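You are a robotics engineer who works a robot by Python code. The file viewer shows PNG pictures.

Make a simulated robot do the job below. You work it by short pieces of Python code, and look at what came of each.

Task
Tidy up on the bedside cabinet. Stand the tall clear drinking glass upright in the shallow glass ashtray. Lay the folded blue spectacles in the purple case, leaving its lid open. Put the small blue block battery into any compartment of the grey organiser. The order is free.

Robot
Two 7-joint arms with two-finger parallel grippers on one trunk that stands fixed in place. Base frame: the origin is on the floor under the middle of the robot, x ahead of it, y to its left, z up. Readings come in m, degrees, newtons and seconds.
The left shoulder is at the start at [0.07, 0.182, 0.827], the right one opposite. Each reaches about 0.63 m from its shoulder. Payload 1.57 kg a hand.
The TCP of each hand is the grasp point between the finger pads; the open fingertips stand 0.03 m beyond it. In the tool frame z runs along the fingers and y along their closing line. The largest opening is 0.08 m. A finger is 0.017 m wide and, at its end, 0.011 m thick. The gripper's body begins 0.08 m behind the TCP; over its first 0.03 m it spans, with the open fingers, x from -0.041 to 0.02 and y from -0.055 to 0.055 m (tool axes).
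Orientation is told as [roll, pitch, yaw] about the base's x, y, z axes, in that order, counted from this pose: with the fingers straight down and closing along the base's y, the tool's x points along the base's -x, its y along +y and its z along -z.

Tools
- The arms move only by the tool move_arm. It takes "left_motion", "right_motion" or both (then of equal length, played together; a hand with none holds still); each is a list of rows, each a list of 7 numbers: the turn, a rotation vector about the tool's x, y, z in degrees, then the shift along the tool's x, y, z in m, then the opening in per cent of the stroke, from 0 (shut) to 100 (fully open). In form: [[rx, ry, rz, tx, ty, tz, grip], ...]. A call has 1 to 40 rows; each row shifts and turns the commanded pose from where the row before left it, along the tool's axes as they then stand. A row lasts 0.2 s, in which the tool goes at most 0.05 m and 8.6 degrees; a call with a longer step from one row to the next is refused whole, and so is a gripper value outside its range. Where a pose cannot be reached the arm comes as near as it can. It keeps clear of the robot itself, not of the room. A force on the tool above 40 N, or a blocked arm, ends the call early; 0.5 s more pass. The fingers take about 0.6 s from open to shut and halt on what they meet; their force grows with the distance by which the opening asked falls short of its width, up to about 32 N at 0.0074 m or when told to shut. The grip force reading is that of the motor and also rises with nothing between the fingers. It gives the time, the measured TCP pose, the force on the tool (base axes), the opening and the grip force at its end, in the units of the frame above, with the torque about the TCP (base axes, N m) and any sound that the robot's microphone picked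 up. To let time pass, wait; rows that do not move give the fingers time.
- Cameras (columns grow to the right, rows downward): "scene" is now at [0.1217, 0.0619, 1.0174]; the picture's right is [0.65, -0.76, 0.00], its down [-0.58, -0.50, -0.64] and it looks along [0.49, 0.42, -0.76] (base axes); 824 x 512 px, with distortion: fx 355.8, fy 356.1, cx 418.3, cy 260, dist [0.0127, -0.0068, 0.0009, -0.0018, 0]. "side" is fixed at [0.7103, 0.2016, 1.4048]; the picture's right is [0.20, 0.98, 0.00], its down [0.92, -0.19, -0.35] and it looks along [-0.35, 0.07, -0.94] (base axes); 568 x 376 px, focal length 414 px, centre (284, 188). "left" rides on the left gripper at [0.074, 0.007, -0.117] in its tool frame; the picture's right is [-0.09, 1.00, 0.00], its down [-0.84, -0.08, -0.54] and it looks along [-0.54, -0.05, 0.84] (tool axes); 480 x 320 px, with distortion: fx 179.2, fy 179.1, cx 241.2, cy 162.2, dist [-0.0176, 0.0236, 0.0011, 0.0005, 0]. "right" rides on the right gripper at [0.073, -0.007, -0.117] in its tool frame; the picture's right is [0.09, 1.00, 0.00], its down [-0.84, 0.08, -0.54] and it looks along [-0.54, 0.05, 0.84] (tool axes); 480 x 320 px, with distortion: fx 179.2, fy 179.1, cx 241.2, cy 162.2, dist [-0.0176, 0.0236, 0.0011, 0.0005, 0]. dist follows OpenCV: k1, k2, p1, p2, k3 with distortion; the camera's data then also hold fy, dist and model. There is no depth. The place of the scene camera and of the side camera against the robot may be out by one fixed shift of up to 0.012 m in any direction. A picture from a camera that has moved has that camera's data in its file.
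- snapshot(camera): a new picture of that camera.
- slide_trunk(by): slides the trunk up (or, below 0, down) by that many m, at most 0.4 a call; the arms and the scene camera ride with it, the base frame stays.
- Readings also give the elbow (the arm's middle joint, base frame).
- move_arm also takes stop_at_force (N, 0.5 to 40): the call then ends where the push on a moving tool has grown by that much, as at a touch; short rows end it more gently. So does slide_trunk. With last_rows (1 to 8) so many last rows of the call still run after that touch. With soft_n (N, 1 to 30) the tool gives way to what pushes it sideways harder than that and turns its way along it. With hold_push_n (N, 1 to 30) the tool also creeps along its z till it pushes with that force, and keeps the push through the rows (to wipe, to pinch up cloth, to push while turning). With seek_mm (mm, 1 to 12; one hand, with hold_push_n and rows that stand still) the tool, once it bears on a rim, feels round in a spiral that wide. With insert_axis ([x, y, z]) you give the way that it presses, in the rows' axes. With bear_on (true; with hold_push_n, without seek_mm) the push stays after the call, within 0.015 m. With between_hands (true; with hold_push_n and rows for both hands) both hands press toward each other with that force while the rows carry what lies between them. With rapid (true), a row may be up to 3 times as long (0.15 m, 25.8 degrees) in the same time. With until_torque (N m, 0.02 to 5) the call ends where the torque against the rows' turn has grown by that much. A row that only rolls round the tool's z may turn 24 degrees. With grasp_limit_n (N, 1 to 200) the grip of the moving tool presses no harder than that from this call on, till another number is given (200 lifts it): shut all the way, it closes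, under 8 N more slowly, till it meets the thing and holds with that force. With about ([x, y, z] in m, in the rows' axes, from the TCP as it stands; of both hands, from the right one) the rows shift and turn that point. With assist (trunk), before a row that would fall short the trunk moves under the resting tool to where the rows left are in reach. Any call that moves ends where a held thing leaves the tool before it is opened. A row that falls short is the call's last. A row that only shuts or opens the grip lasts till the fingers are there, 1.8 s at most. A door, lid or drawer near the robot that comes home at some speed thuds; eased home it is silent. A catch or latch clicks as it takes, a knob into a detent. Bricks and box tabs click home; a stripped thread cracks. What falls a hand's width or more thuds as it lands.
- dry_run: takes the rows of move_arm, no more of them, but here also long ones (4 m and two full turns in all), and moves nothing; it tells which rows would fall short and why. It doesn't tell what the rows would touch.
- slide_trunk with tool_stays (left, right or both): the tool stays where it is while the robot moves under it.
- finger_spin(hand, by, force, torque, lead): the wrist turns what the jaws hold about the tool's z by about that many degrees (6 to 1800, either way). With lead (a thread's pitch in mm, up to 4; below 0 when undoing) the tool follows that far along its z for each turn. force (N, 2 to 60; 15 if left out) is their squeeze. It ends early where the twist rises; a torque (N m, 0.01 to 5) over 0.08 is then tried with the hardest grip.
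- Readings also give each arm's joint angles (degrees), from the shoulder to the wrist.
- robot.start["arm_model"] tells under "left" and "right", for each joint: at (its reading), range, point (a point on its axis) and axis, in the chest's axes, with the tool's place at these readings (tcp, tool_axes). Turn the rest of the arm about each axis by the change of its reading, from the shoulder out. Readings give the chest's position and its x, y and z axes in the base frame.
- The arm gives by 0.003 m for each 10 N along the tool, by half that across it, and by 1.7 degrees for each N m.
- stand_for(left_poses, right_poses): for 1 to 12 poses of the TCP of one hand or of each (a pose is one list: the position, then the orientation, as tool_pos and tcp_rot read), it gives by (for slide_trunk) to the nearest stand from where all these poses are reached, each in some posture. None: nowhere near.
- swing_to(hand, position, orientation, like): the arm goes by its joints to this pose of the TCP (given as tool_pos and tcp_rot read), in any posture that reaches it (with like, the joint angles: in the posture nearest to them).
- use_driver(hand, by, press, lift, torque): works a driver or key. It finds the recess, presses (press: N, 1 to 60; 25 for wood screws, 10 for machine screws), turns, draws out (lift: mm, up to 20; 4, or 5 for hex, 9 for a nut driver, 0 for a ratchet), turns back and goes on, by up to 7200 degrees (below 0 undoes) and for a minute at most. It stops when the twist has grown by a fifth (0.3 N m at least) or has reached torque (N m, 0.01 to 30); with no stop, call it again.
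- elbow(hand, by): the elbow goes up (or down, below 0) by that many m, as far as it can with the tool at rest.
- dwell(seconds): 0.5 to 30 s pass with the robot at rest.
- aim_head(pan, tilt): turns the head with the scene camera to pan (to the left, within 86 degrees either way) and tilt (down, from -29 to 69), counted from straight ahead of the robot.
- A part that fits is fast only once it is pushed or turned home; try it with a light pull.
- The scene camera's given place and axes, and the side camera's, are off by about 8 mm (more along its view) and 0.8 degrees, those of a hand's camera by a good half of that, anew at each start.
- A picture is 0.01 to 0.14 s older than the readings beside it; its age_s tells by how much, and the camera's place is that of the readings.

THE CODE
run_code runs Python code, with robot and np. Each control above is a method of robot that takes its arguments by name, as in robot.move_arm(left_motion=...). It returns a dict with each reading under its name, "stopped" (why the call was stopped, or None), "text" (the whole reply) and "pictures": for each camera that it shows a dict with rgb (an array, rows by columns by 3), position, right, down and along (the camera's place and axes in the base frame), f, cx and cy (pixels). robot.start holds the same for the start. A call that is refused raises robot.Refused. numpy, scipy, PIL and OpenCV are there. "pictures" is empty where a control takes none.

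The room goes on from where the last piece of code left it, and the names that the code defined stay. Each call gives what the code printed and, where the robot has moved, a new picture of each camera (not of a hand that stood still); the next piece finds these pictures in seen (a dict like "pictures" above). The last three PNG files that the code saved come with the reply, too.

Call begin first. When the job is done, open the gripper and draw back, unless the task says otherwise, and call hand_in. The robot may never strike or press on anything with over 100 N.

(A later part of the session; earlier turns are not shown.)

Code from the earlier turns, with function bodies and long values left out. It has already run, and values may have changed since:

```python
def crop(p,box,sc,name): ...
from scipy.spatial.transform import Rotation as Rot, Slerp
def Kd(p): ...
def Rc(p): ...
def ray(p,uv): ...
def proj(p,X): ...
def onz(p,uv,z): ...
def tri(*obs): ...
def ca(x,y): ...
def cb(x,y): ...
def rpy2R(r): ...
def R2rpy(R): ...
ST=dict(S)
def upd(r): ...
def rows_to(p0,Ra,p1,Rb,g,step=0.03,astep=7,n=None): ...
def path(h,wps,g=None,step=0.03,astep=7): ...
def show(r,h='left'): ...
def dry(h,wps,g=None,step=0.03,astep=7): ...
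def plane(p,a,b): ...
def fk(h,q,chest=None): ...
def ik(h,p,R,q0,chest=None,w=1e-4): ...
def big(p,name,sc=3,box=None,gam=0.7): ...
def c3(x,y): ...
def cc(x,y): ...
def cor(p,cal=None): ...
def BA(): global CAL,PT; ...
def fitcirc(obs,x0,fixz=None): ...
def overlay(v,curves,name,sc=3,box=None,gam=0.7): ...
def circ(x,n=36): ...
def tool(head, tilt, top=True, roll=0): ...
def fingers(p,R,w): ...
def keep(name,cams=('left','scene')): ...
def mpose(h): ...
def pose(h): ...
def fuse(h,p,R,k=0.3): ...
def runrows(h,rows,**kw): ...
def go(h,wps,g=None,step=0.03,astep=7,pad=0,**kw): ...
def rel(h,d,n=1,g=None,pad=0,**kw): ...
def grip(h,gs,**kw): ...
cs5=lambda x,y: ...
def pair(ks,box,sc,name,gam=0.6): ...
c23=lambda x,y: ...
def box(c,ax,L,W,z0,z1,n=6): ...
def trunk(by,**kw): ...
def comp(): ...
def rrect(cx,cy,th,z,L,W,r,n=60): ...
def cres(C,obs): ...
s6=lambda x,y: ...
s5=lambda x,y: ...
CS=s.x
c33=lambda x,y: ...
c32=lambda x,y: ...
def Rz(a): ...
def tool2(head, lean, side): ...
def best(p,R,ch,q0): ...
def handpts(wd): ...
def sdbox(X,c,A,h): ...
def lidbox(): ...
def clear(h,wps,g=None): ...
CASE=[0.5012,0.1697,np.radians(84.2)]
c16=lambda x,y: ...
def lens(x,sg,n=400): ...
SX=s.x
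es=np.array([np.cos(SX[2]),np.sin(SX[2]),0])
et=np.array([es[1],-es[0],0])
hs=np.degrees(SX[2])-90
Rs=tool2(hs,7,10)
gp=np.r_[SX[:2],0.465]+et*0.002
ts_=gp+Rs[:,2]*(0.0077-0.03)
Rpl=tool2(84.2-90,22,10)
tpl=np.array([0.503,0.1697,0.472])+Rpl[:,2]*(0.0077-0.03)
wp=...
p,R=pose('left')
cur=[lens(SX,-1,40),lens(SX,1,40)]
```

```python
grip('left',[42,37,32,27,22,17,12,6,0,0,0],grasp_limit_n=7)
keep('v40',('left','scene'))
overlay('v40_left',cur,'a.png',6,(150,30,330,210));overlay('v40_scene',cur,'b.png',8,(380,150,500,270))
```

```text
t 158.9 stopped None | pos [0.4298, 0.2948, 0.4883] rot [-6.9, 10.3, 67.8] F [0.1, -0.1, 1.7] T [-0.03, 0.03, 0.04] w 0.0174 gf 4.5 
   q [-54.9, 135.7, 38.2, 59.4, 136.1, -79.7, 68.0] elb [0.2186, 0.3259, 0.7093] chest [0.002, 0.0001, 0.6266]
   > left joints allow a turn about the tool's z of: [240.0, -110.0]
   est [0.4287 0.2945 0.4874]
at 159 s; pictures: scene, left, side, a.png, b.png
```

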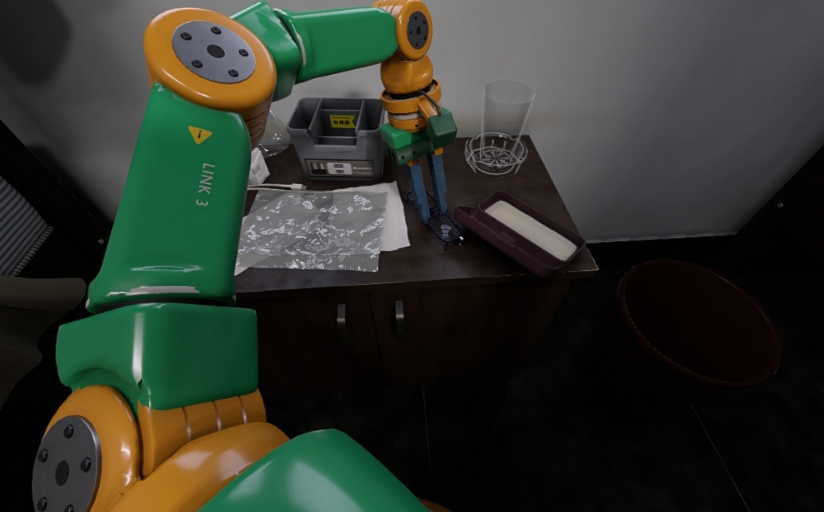

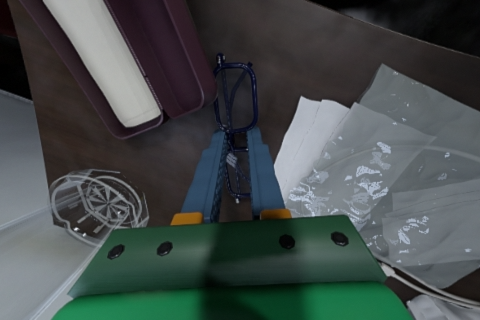

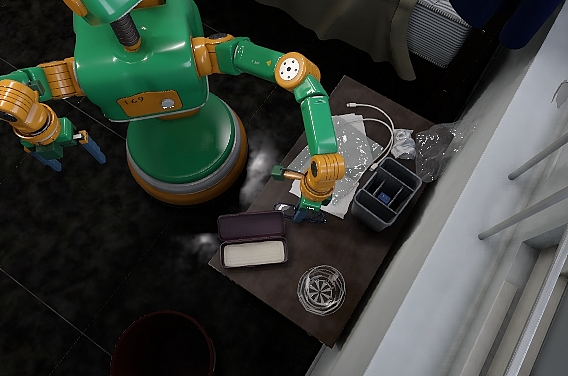

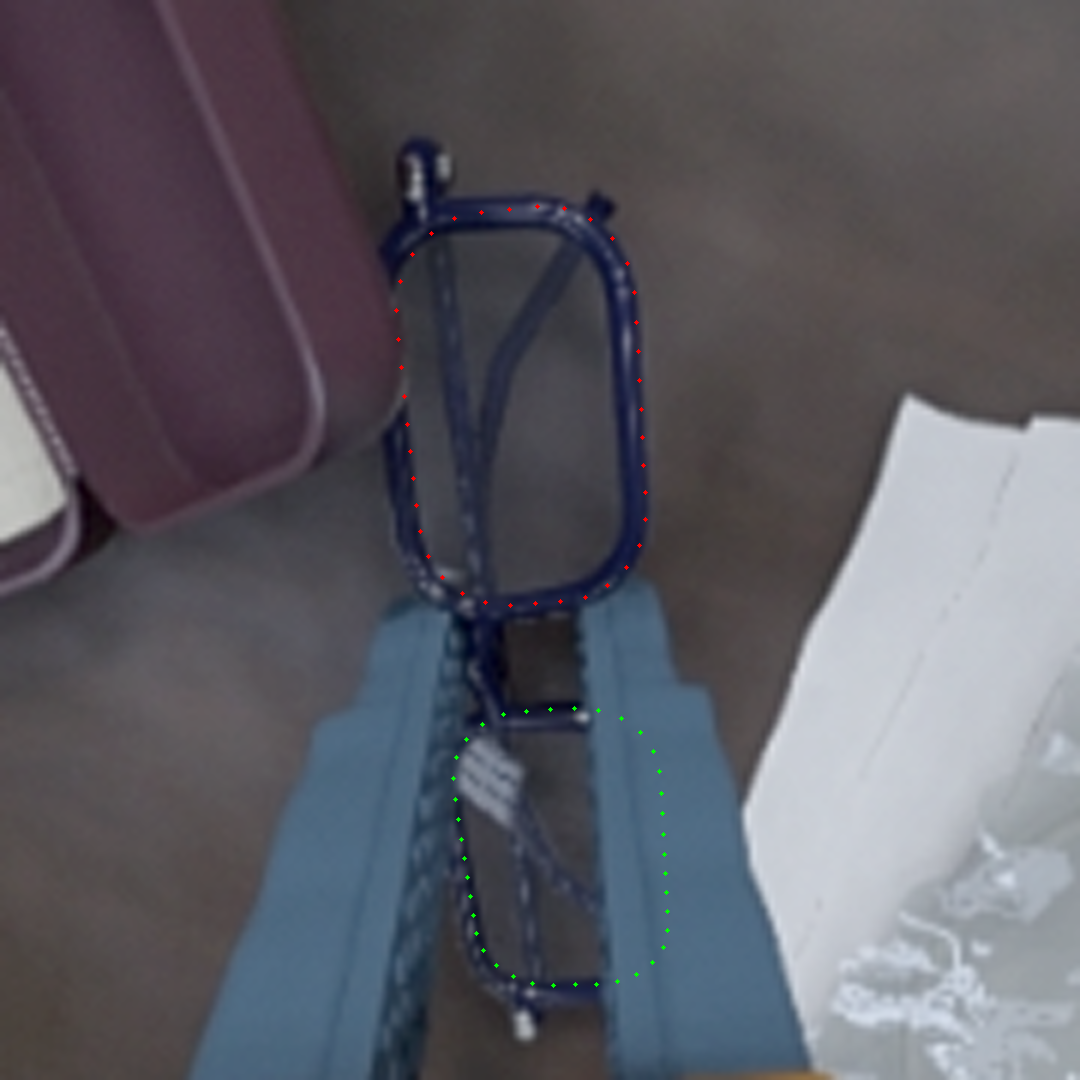

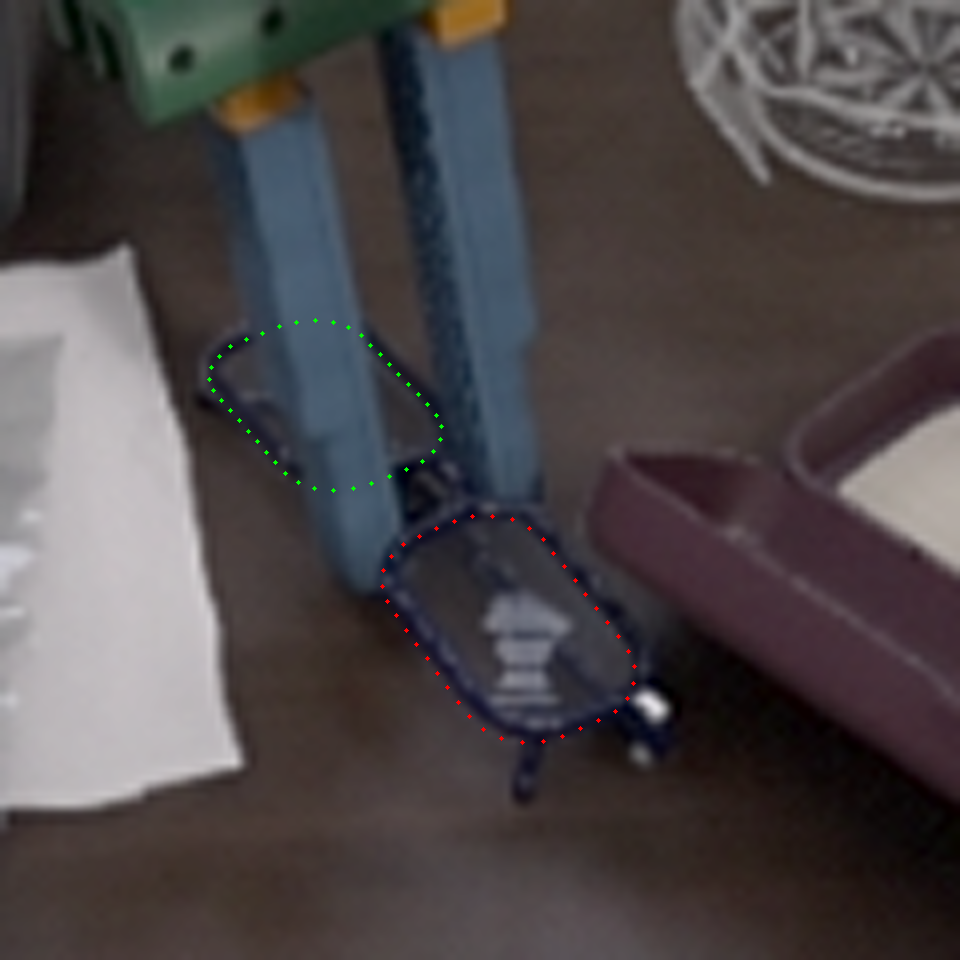

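```python
ps,Rs_=pose('left')
SX2=SX.copy();SX2[:2]+=(et*0.002+es*0.001)[:2]
LT=[(lens(SX2,sg,40)-ps)@Rs_ for sg in(-1,1)]
grip('left',[0,0,0])
rel('left',[0,0,0.009],n=4)
rel('left',-et*0.018+es*0.012+[0,0,0.003],n=5,pad=2)
keep('v41',('left','scene'))
p,R=pose('left');cur=[x@R.T+p for x in LT]
overlay('v41_left',cur,'a.png',6,(150,30,330,210));overlay('v41_scene',cur,'b.png',8,(370,150,490,270))
```

```text
t 159.6 stopped None | pos [0.4298, 0.2948, 0.4883] rot [-6.9, 10.3, 67.8] F [0.5, -0.3, 1.9] T [0.05, 0.03, 0.0] w 0.0174 gf 4.4 
   q [-54.9, 135.7, 38.2, 59.4, 136.1, -79.7, 68.0] elb [0.2186, 0.3259, 0.7093] chest [0.002, 0.0001, 0.6266]
   > left joints allow a turn about the tool's z of: [240.0, -110.0]
   est [0.429  0.2946 0.4876]
t 160.7 stopped None | pos [0.4283, 0.293, 0.4952] rot [-6.9, 10.3, 67.8] F [0.3, -1.2, -1.1] T [-0.02, -0.01, -0.01] w 0.0174 gf 4.3 
   q [-53.9, 136.0, 38.4, 58.9, 136.2, -81.1, 68.2] elb [0.2135, 0.3239, 0.7117] chest [0.0021, 0.0002, 0.6266]
   > left joints allow a turn about the tool's z of: [240.0, -110.0]
   est [0.4288 0.2941 0.4962]
t 162.2 stopped None | pos [0.417, 0.3126, 0.4989] rot [-6.9, 10.3, 67.8] F [0.5, -0.9, 0.0] T [-0.02, -0.01, -0.01] w 0.0174 gf 4.4 
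   q [-51.4, 132.2, 37.1, 60.4, 134.6, -82.3, 66.3] elb [0.2015, 0.3325, 0.7128] chest [0.002, 0.0003, 0.6266]
   > left joints allow a turn about the tool's z of: [240.0, -120.0]
   est [0.4165 0.312  0.4991]
at 162 s; pictures: scene, left, side, a.png, b.png
```

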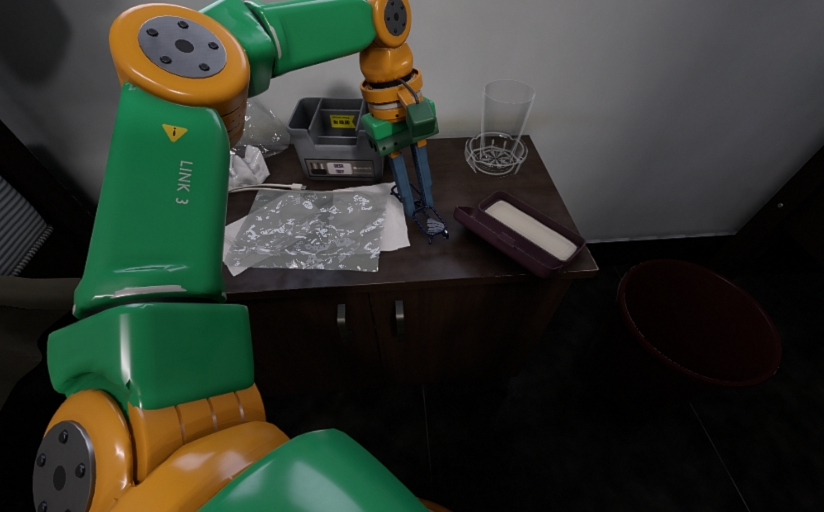

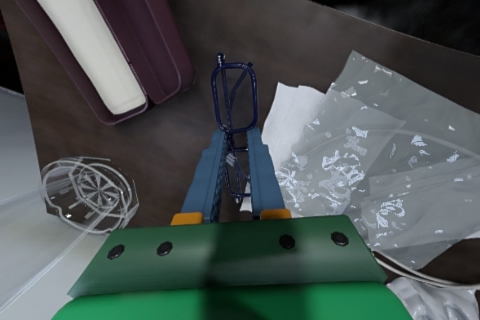

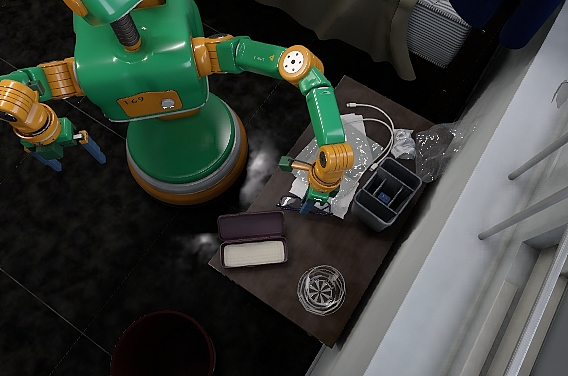

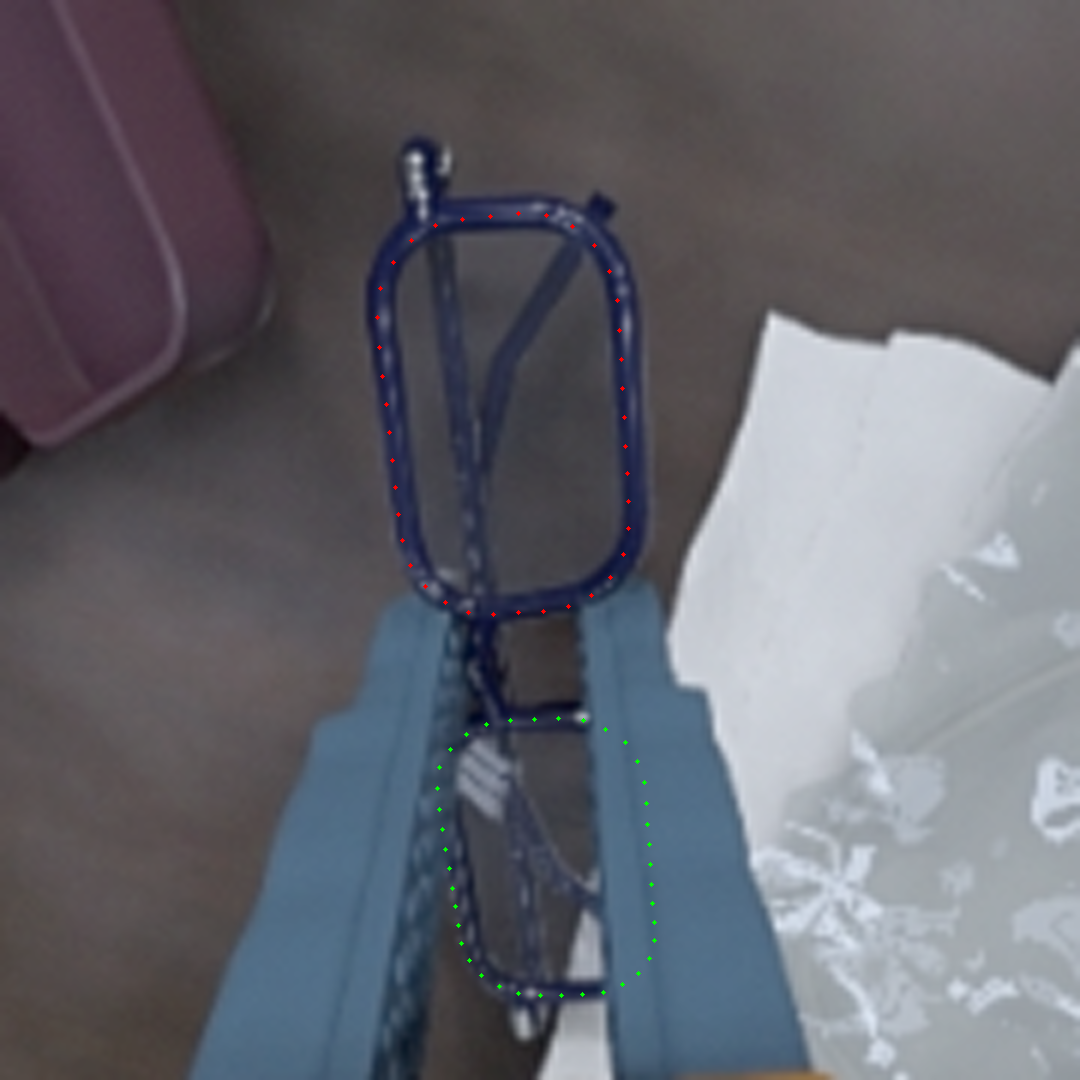

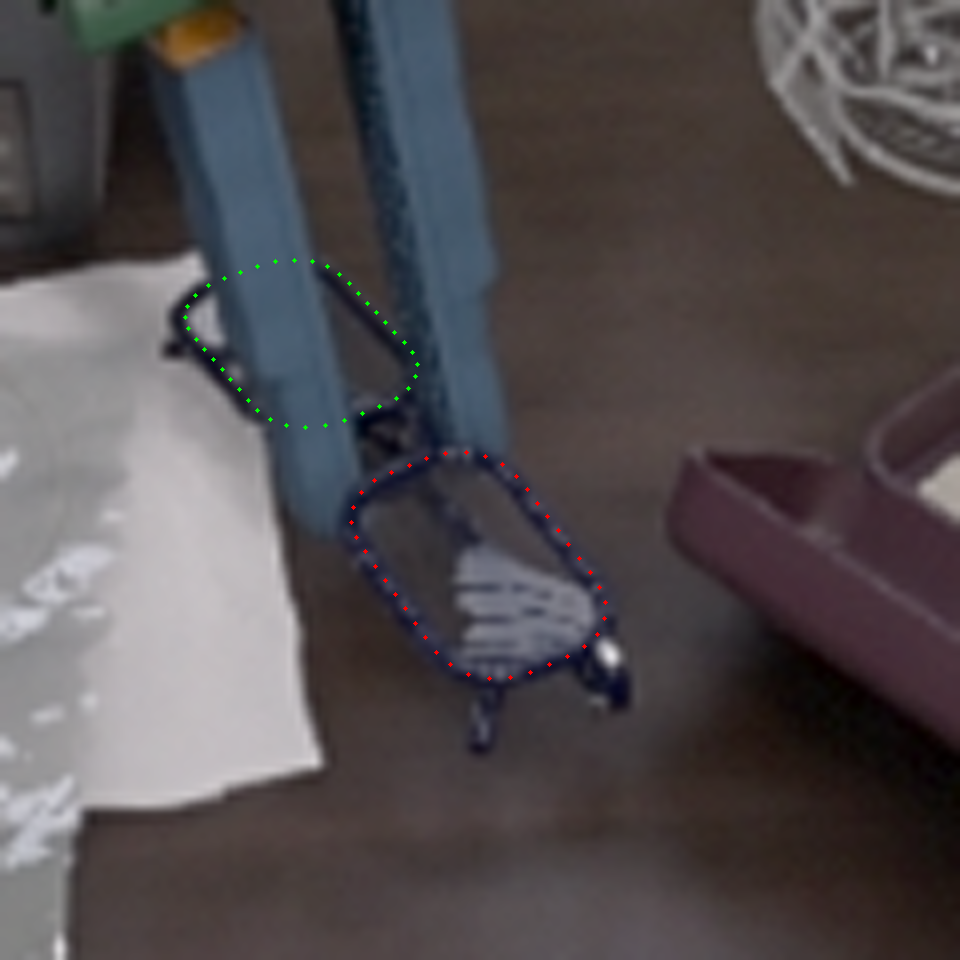

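```python
SX2=SX.copy();SX2[:2]+=(et*0.001+es*0.0005)[:2];SX2[2]+=np.radians(1.3)
LT=[(lens(SX2,sg,40)-ps)@Rs_ for sg in(-1,1)]
es2=np.array([np.cos(SX2[2]),np.sin(SX2[2]),0]);et2=np.array([es2[1],-es2[0],0]);sc2=np.r_[SX2[:2],0.463]
ex=np.array([sc2+es2*a+et2*b+[0,0,c] for a,b,c in[(0.069,0.009,0),(-0.069,0.009,0),(0.069,0.009,-0.014),(-0.069,0.009,-0.014),(0.061,-0.015,-0.014),(-0.061,-0.015,-0.014)]])
EXT=(ex-ps)@Rs_;scT=Rs_.T@(sc2-ps)
ac_=np.array([np.cos(CASE[2]),np.sin(CASE[2]),0]);nc_=np.array([ac_[1],-ac_[0],0])
Rpl=Rot.from_rotvec(ac_*np.radians(-15)).as_matrix()@Rz(np.degrees(CASE[2]-SX2[2]))@Rs_
print(Rpl[:,2])
tpl=np.r_[CASE[:2],0.471]-nc_*0.0005-Rpl@scT;print(tpl,'extremes',EXT@Rpl.T+tpl)
_hp=handpts
def handpts(wd):
    P,nf=_hp(wd);return np.vstack([P,LT[0],LT[1],EXT]),nf
p,R=pose('left')
wp=[(p+[0,0,0.065],R),(tpl+[-0.005,0.02,0.07],Rpl),(tpl+[0,0,0.03],Rpl)]
m=clear('left',wp+[(tpl,Rpl)]);r=dry('left',wp+[(tpl-[0,0,0.004],Rpl)])
if min(m['lid'],m['glass'],m['org'])>0.006 and 'every row' in r['text']:
    r=go('left',wp[:2],step=0.01,astep=3)
    if not r['stopped']: go('left',wp[2:],step=0.006,pad=2)
    keep('v42',('left','scene','side'))
    p,R=pose('left');cur=[x@R.T+p for x in LT]+[rrect(*CASE,*CS[6:])]
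    overlay('v42_left',cur,'a.png',5,(140,10,340,220));overlay('v42_scene',cur,'b.png',6,(440,130,610,290));overlay('v42_side',cur,'c.png',8,(200,195,320,290))
```

```text
[ 0.344  -0.2143 -0.9142]
[0.4944 0.1743 0.4944] extremes [[0.5163 0.2375 0.4733]
 [0.5024 0.1002 0.4733]
 [0.5199 0.2372 0.4598]
 [0.506  0.0999 0.4598]
 [0.4961 0.2315 0.4536]
 [0.4837 0.1102 0.4536]]
clearance {'lid': 0.0, 'org': 0.0307, 'glass': 0.0551, 'table': 0.0046}
every row is in reach
at 162 s; pictures: scene, side
```

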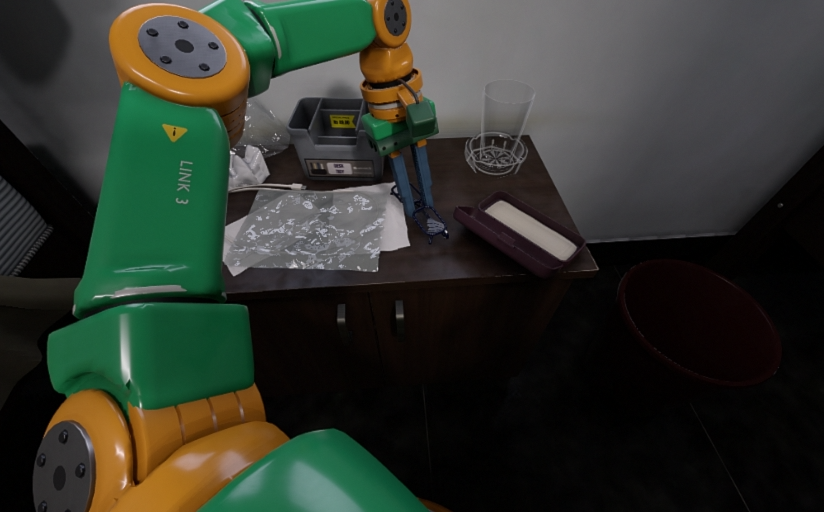

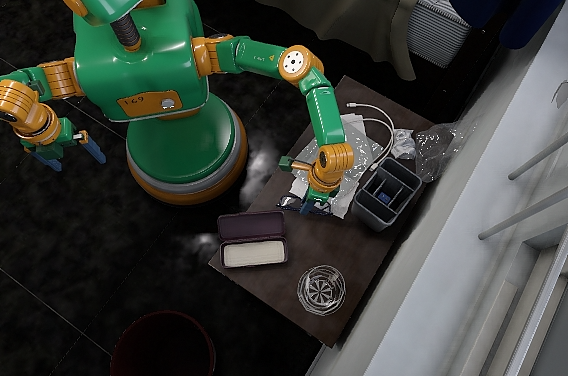

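```python
for i in range(1,5): clear('left',(wp+[(tpl,Rpl)])[:i])
P,nf=handpts(0.0174);X=P@Rpl.T+tpl;d=sdbox(X,*lidbox());i=np.argmin(d);print(d[i],P[i],X[i],(X[i]-np.r_[CASE[:2],0])@nc_)
p,R=pose('left');X=P@R.T+p+[0,0,0.025];d=sdbox(X,*lidbox());i=np.argmin(d);print(d[i],P[i],X[i])
```

```text
clearance {'lid': 0.0, 'org': 0.0307, 'glass': 0.0851, 'table': 0.0154}
clearance {'lid': 0.0, 'org': 0.0307, 'glass': 0.0558, 'table': 0.0154}
clearance {'lid': 0.0, 'org': 0.0307, 'glass': 0.0551, 'table': 0.0154}
clearance {'lid': 0.0, 'org': 0.0307, 'glass': 0.0551, 'table': 0.0046}
0.009924836976580071 [0.0085 0.0197 0.02  ] [0.4816 0.164  0.4701] -0.018941798809176572
0.0035134924722100627 [ 0.0467 -0.0145  0.0358] [0.4142 0.2569 0.4991]
at 162 s; pictures: none, as the robot has not moved
```

```python
p,R=pose('left');d=-et*0.014+es*0.004
wp=[(p+d+[0,0,0.004],R),(p+d+[0,0,0.07],R),(tpl+[-0.005,0.02,0.075],Rpl),(tpl+[0,0,0.03],Rpl)]
m=clear('left',wp+[(tpl,Rpl)]);r=robot.dry_run(left_motion=path('left',wp+[(tpl-[0,0,0.004],Rpl)]));print(r['text'])
if min(m['lid'],m['glass'],m['org'])>0.006 and 'every row' in r['text']:
    r=go('left',wp[:3],step=0.01,astep=3)
    if not r['stopped']: go('left',wp[3:],step=0.006,pad=2)
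    keep('v42',('left','scene','side'))
    p,R=pose('left');cur=[x@R.T+p for x in LT]+[rrect(*CASE,*CS[6:])]
    overlay('v42_left',cur,'a.png',5,(140,10,340,220));overlay('v42_scene',cur,'b.png',6,(440,130,610,290));overlay('v42_side',cur,'c.png',8,(200,195,320,290))
```

```text
clearance {'lid': 0.0099, 'org': 0.0234, 'glass': 0.0554, 'table': 0.0046}
every row is in reach
t 167.8 stopped None | pos [0.4892, 0.194, 0.5686] rot [-22.3, 9.1, 79.0] F [-0.9, 0.3, -0.1] T [-0.01, -0.01, 0.0] w 0.017 gf 6.2 
   q [-47.5, 145.4, 48.0, 67.6, 131.4, -67.6, 100.3] elb [0.2195, 0.2881, 0.7453] chest [0.0021, 0.0, 0.6267]
   > left joints allow a turn about the tool's z of: [280.0, -70.0]
   est [0.4894 0.1942 0.5692]
t 170.1 stopped None | pos [0.4941, 0.1746, 0.5249] rot [-22.3, 9.1, 79.0] F [-1.3, 0.4, 0.1] T [0.02, 0.01, 0.01] w 0.017 gf 5.5 
   q [-51.8, 146.4, 46.1, 73.9, 128.8, -57.9, 105.0] elb [0.2283, 0.2894, 0.7354] chest [0.0021, -0.0001, 0.6267]
   > left joints allow a turn about the tool's z of: [280.0, -60.0]
   est [0.4943 0.1744 0.5246]
at 170 s; pictures: scene, left, side, a.png, b.png, c.png
```

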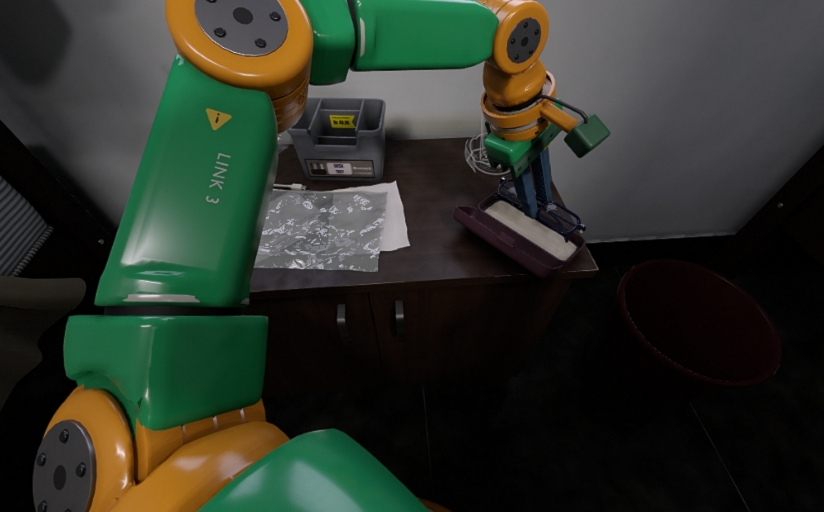

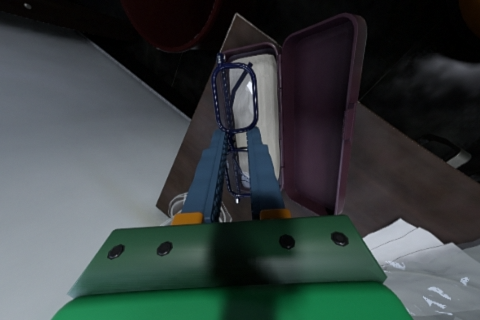

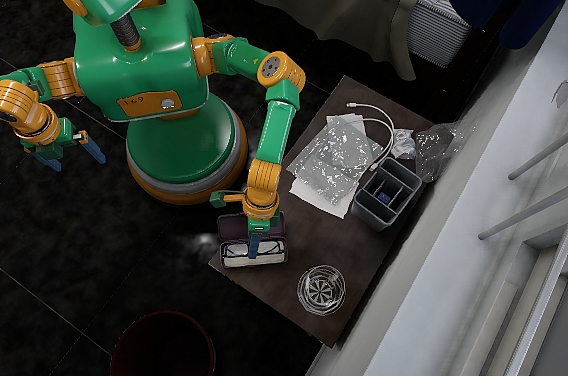

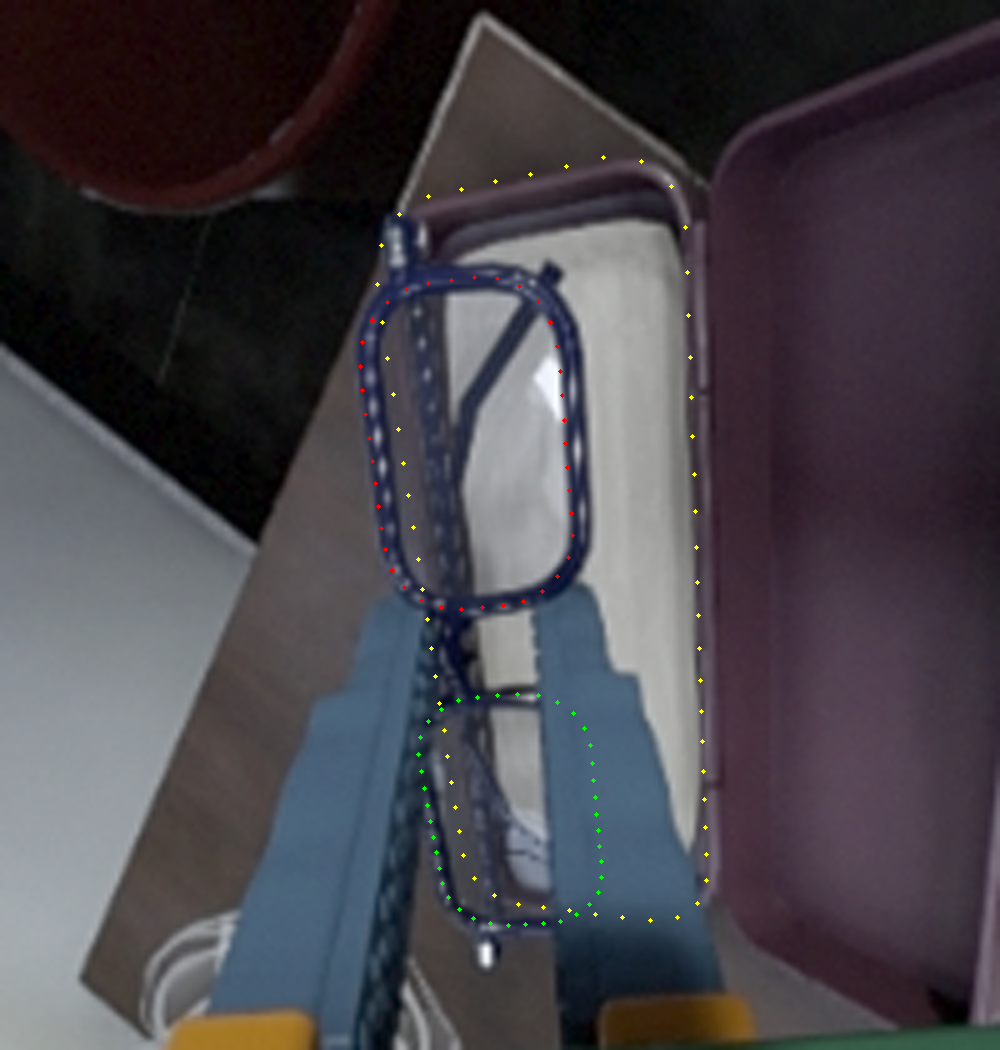

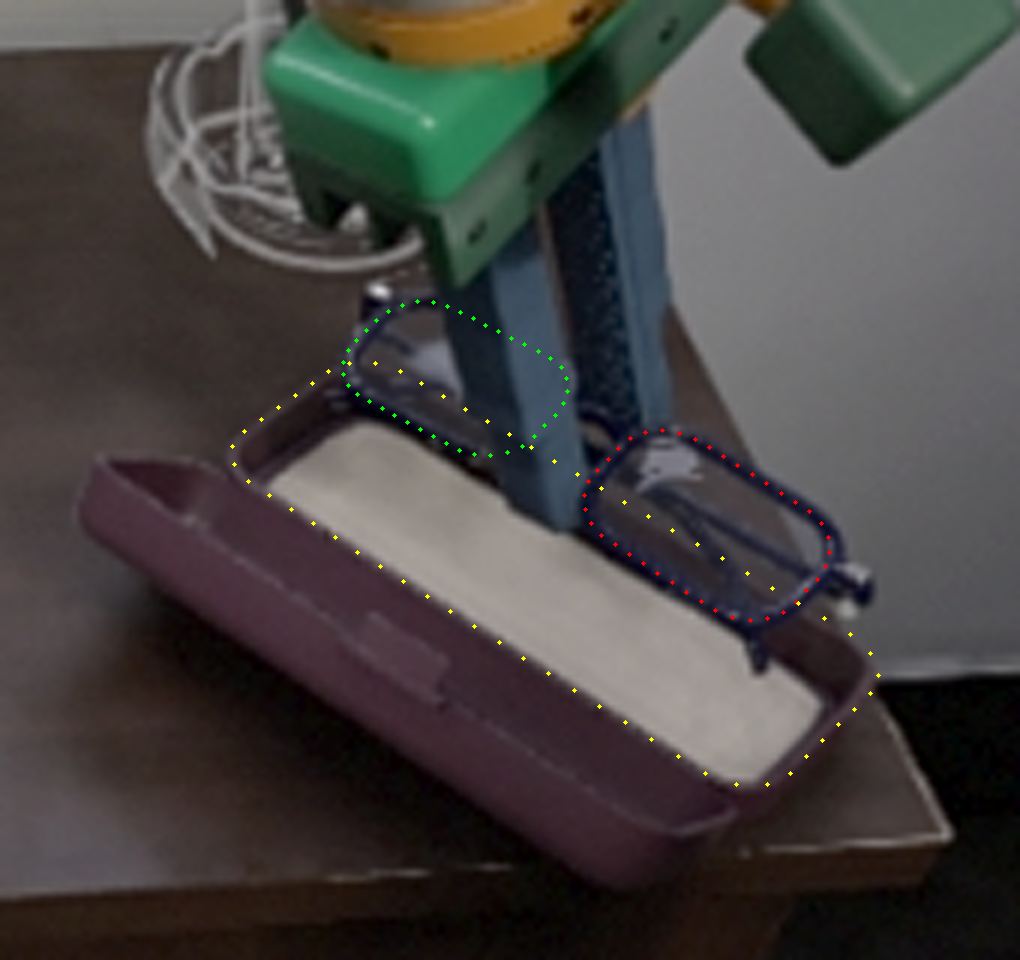

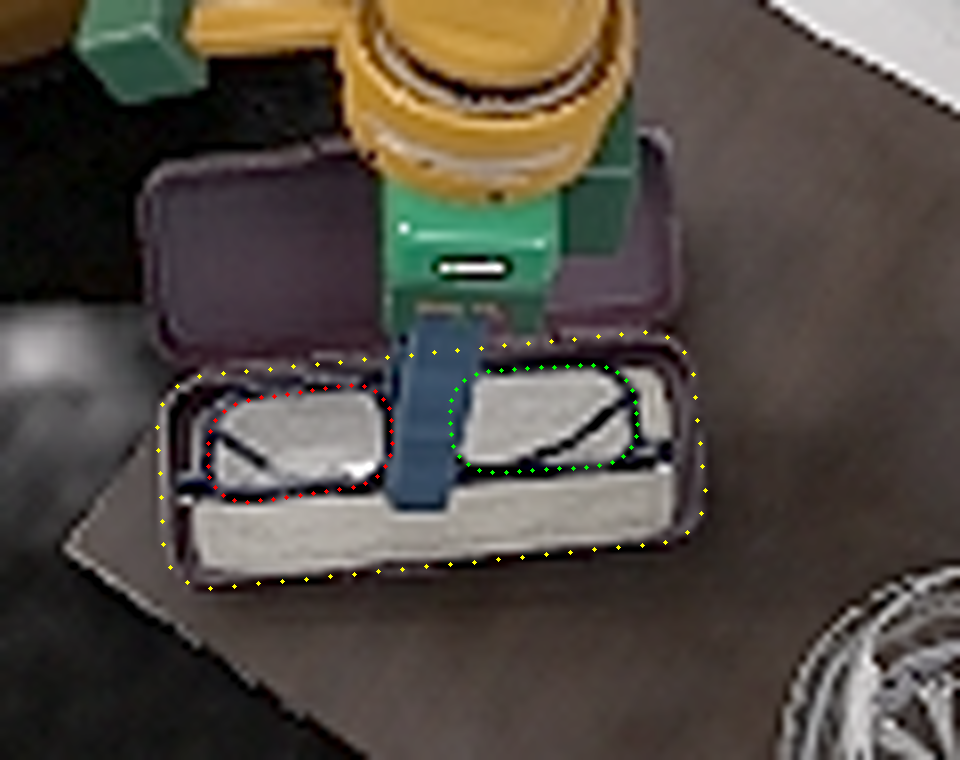

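```python
tpl2=tpl+ac_*0.0012-nc_*0.0008
r=go('left',[(tpl2+[0,0,0.006],Rpl)],step=0.004,stop_at_force=2)
keep('v43',('left','scene','side'))
p,R=pose('left');cur=[x@R.T+p for x in LT];print(EXT@R.T+p)
overlay('v43_left',[],'a.png',5,(140,10,340,220));overlay('v43_scene',[],'b.png',6,(440,130,610,290));overlay('v43_side',[],'c.png',8,(200,195,320,290))
```

```text
t 171.8 stopped None | pos [0.4934, 0.1756, 0.5009] rot [-22.2, 9.0, 78.9] F [-0.3, 0.2, -0.8] T [0.02, 0.0, 0.02] w 0.017 gf 5.6 
   q [-54.1, 145.6, 44.7, 76.6, 127.1, -53.4, 105.9] elb [0.2323, 0.291, 0.7274] chest [0.0022, 0.0, 0.6267]
   > left joints allow a turn about the tool's z of: [280.0, -60.0]
   est [0.4936 0.1756 0.5006]
[[0.5156 0.2388 0.4795]
 [0.5015 0.1015 0.4794]
 [0.5192 0.2384 0.466 ]
 [0.5051 0.1011 0.4659]
 [0.4954 0.2328 0.4598]
 [0.4829 0.1115 0.4597]]
at 172 s; pictures: scene, left, side, a.png, b.png, c.png
```

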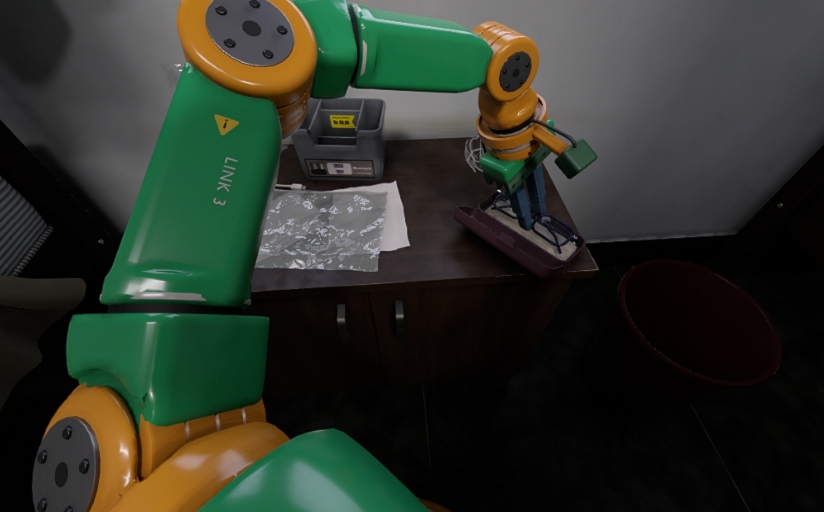

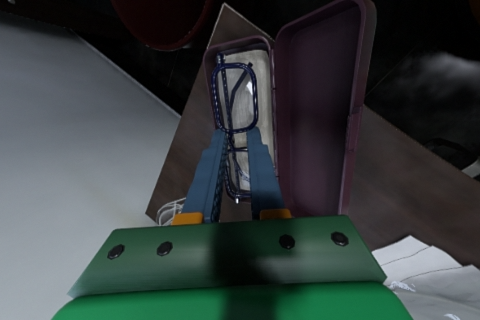

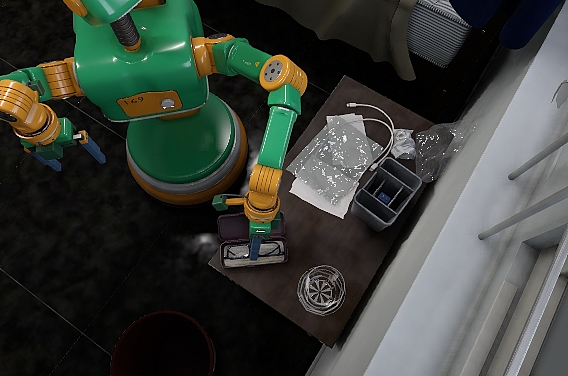

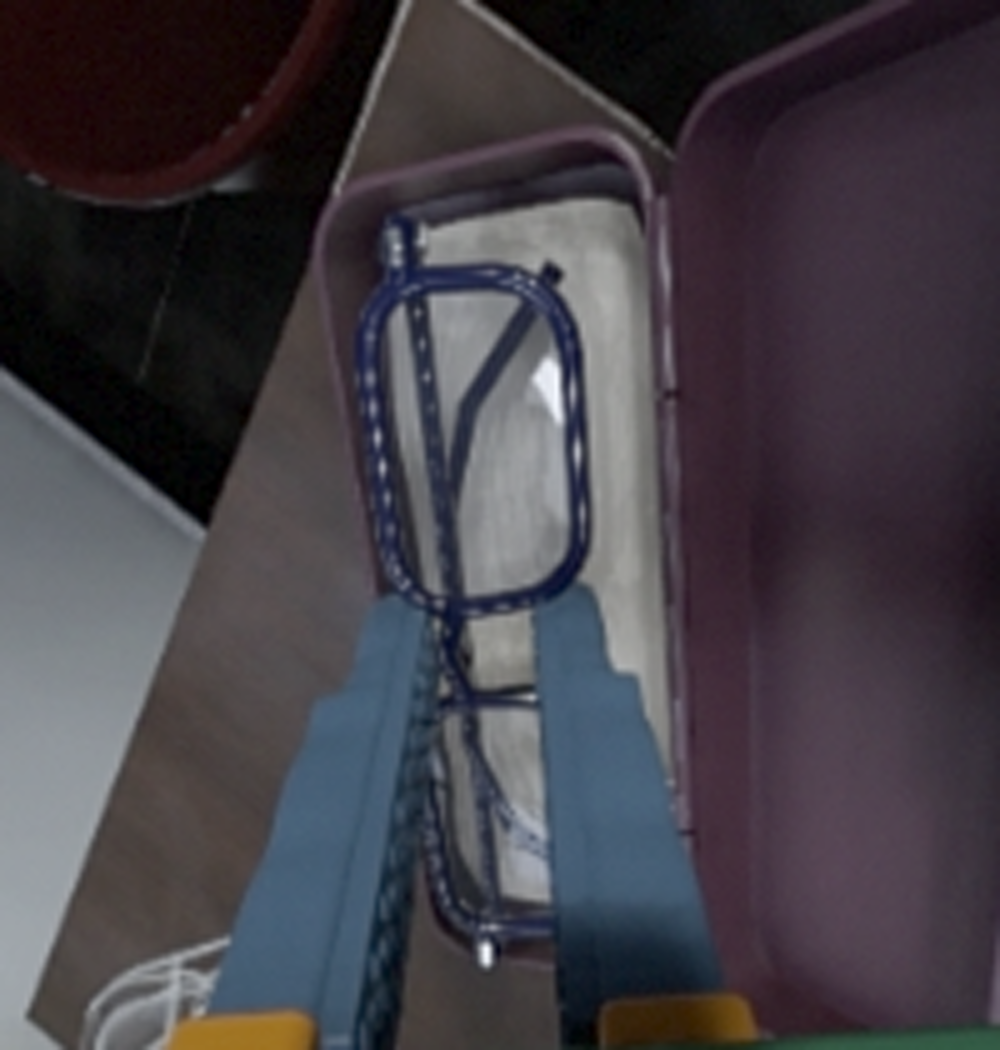

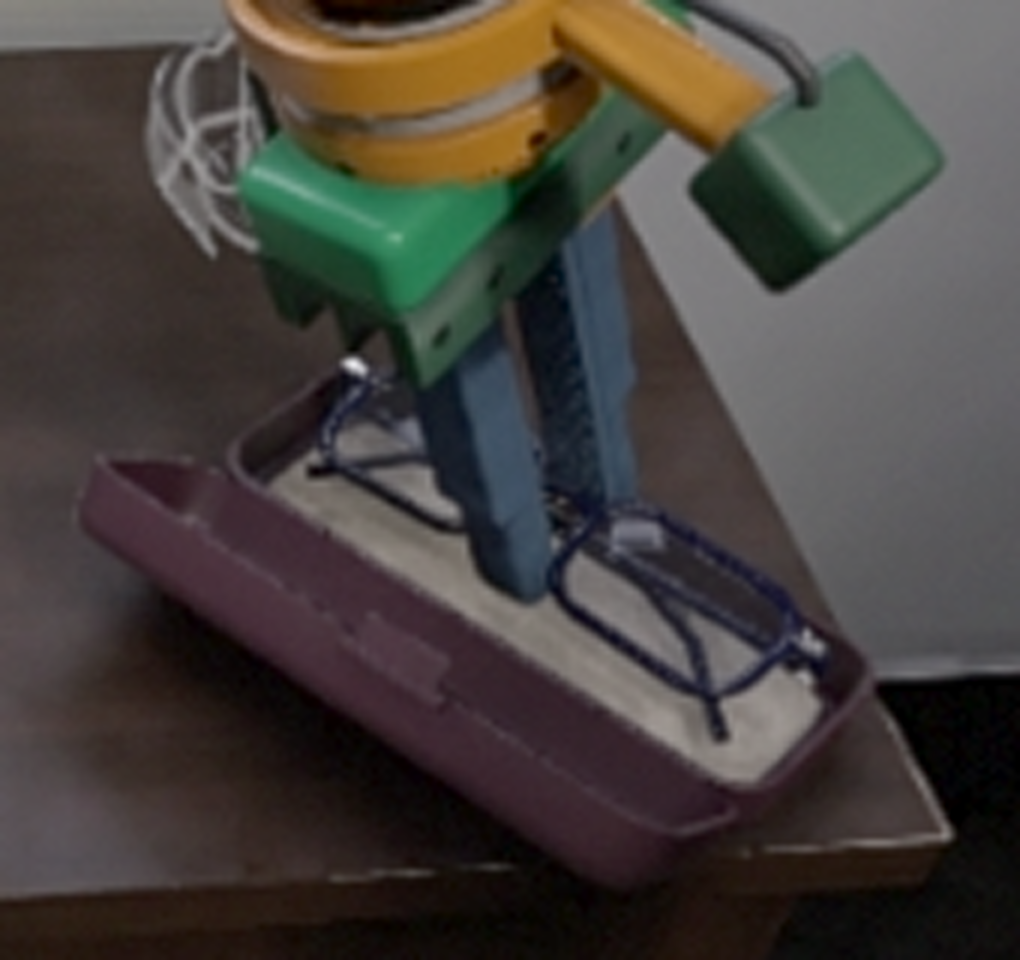

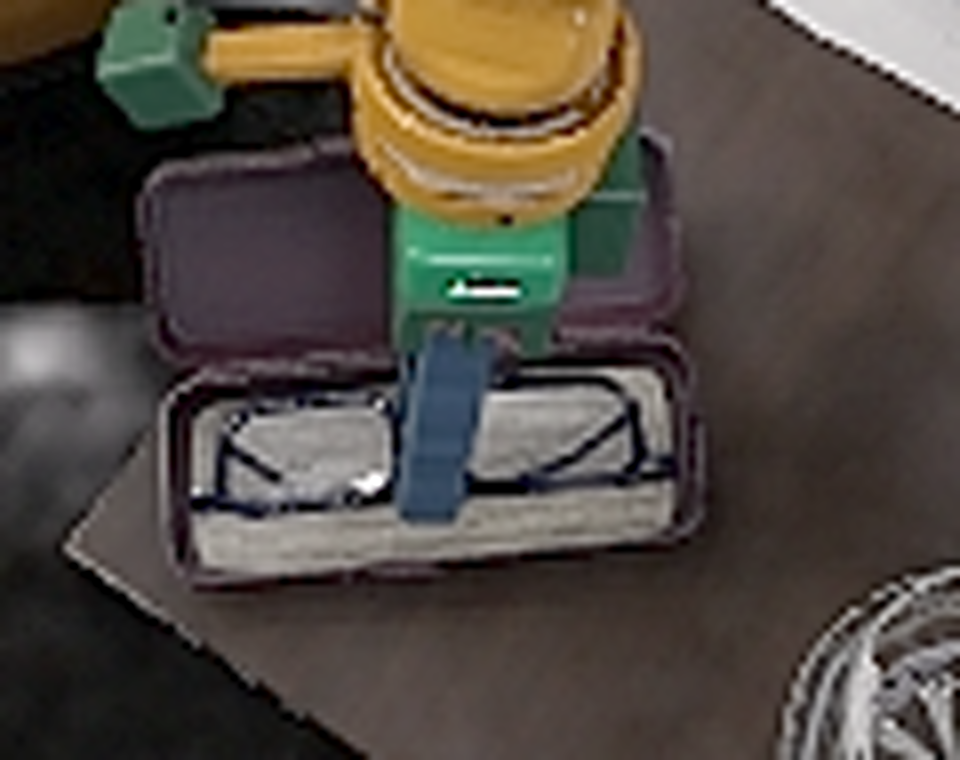

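```python
r=rel('left',[0,0,-0.0085],n=12,stop_at_force=1.6)
keep('v44',('left','scene','side'))
p,R=pose('left');print(EXT@R.T+p)
pair(['v43_left','v44_left'],(190,35,300,135),6,'a.png');overlay('v44_scene',[],'b.png',6,(440,130,610,290))
```

```text
t 174.4 stopped stopped in row 11 (left hand): the force on the tool changed by as much as was asked; the commanded pose now lies on the row's line, as far along as the tool got | pos [0.4933, 0.1762, 0.4937] rot [-22.2, 9.0, 78.9] F [0.8, 0.9, 1.3] T [0.02, -0.04, -0.01] w 0.017 gf 5.7 
   q [-54.5, 145.3, 44.2, 77.6, 126.5, -52.1, 106.5] elb [0.2308, 0.2942, 0.7253] chest [0.002, -0.0001, 0.6267]
   > left joints allow a turn about the tool's z of: [280.0, -60.0]
   > stopped in row 11 (left hand): the force on the tool changed by as much as was asked; the commanded pose now lies on the row's line, as far along as the tool got
   est [0.4933 0.1762 0.4937]
[[0.5155 0.2394 0.4727]
 [0.5009 0.1021 0.4725]
 [0.5191 0.239  0.4591]
 [0.5045 0.1018 0.459 ]
 [0.4952 0.2335 0.4529]
 [0.4823 0.1122 0.4528]]
at 174 s; pictures: scene, left, side, a.png, b.png
```

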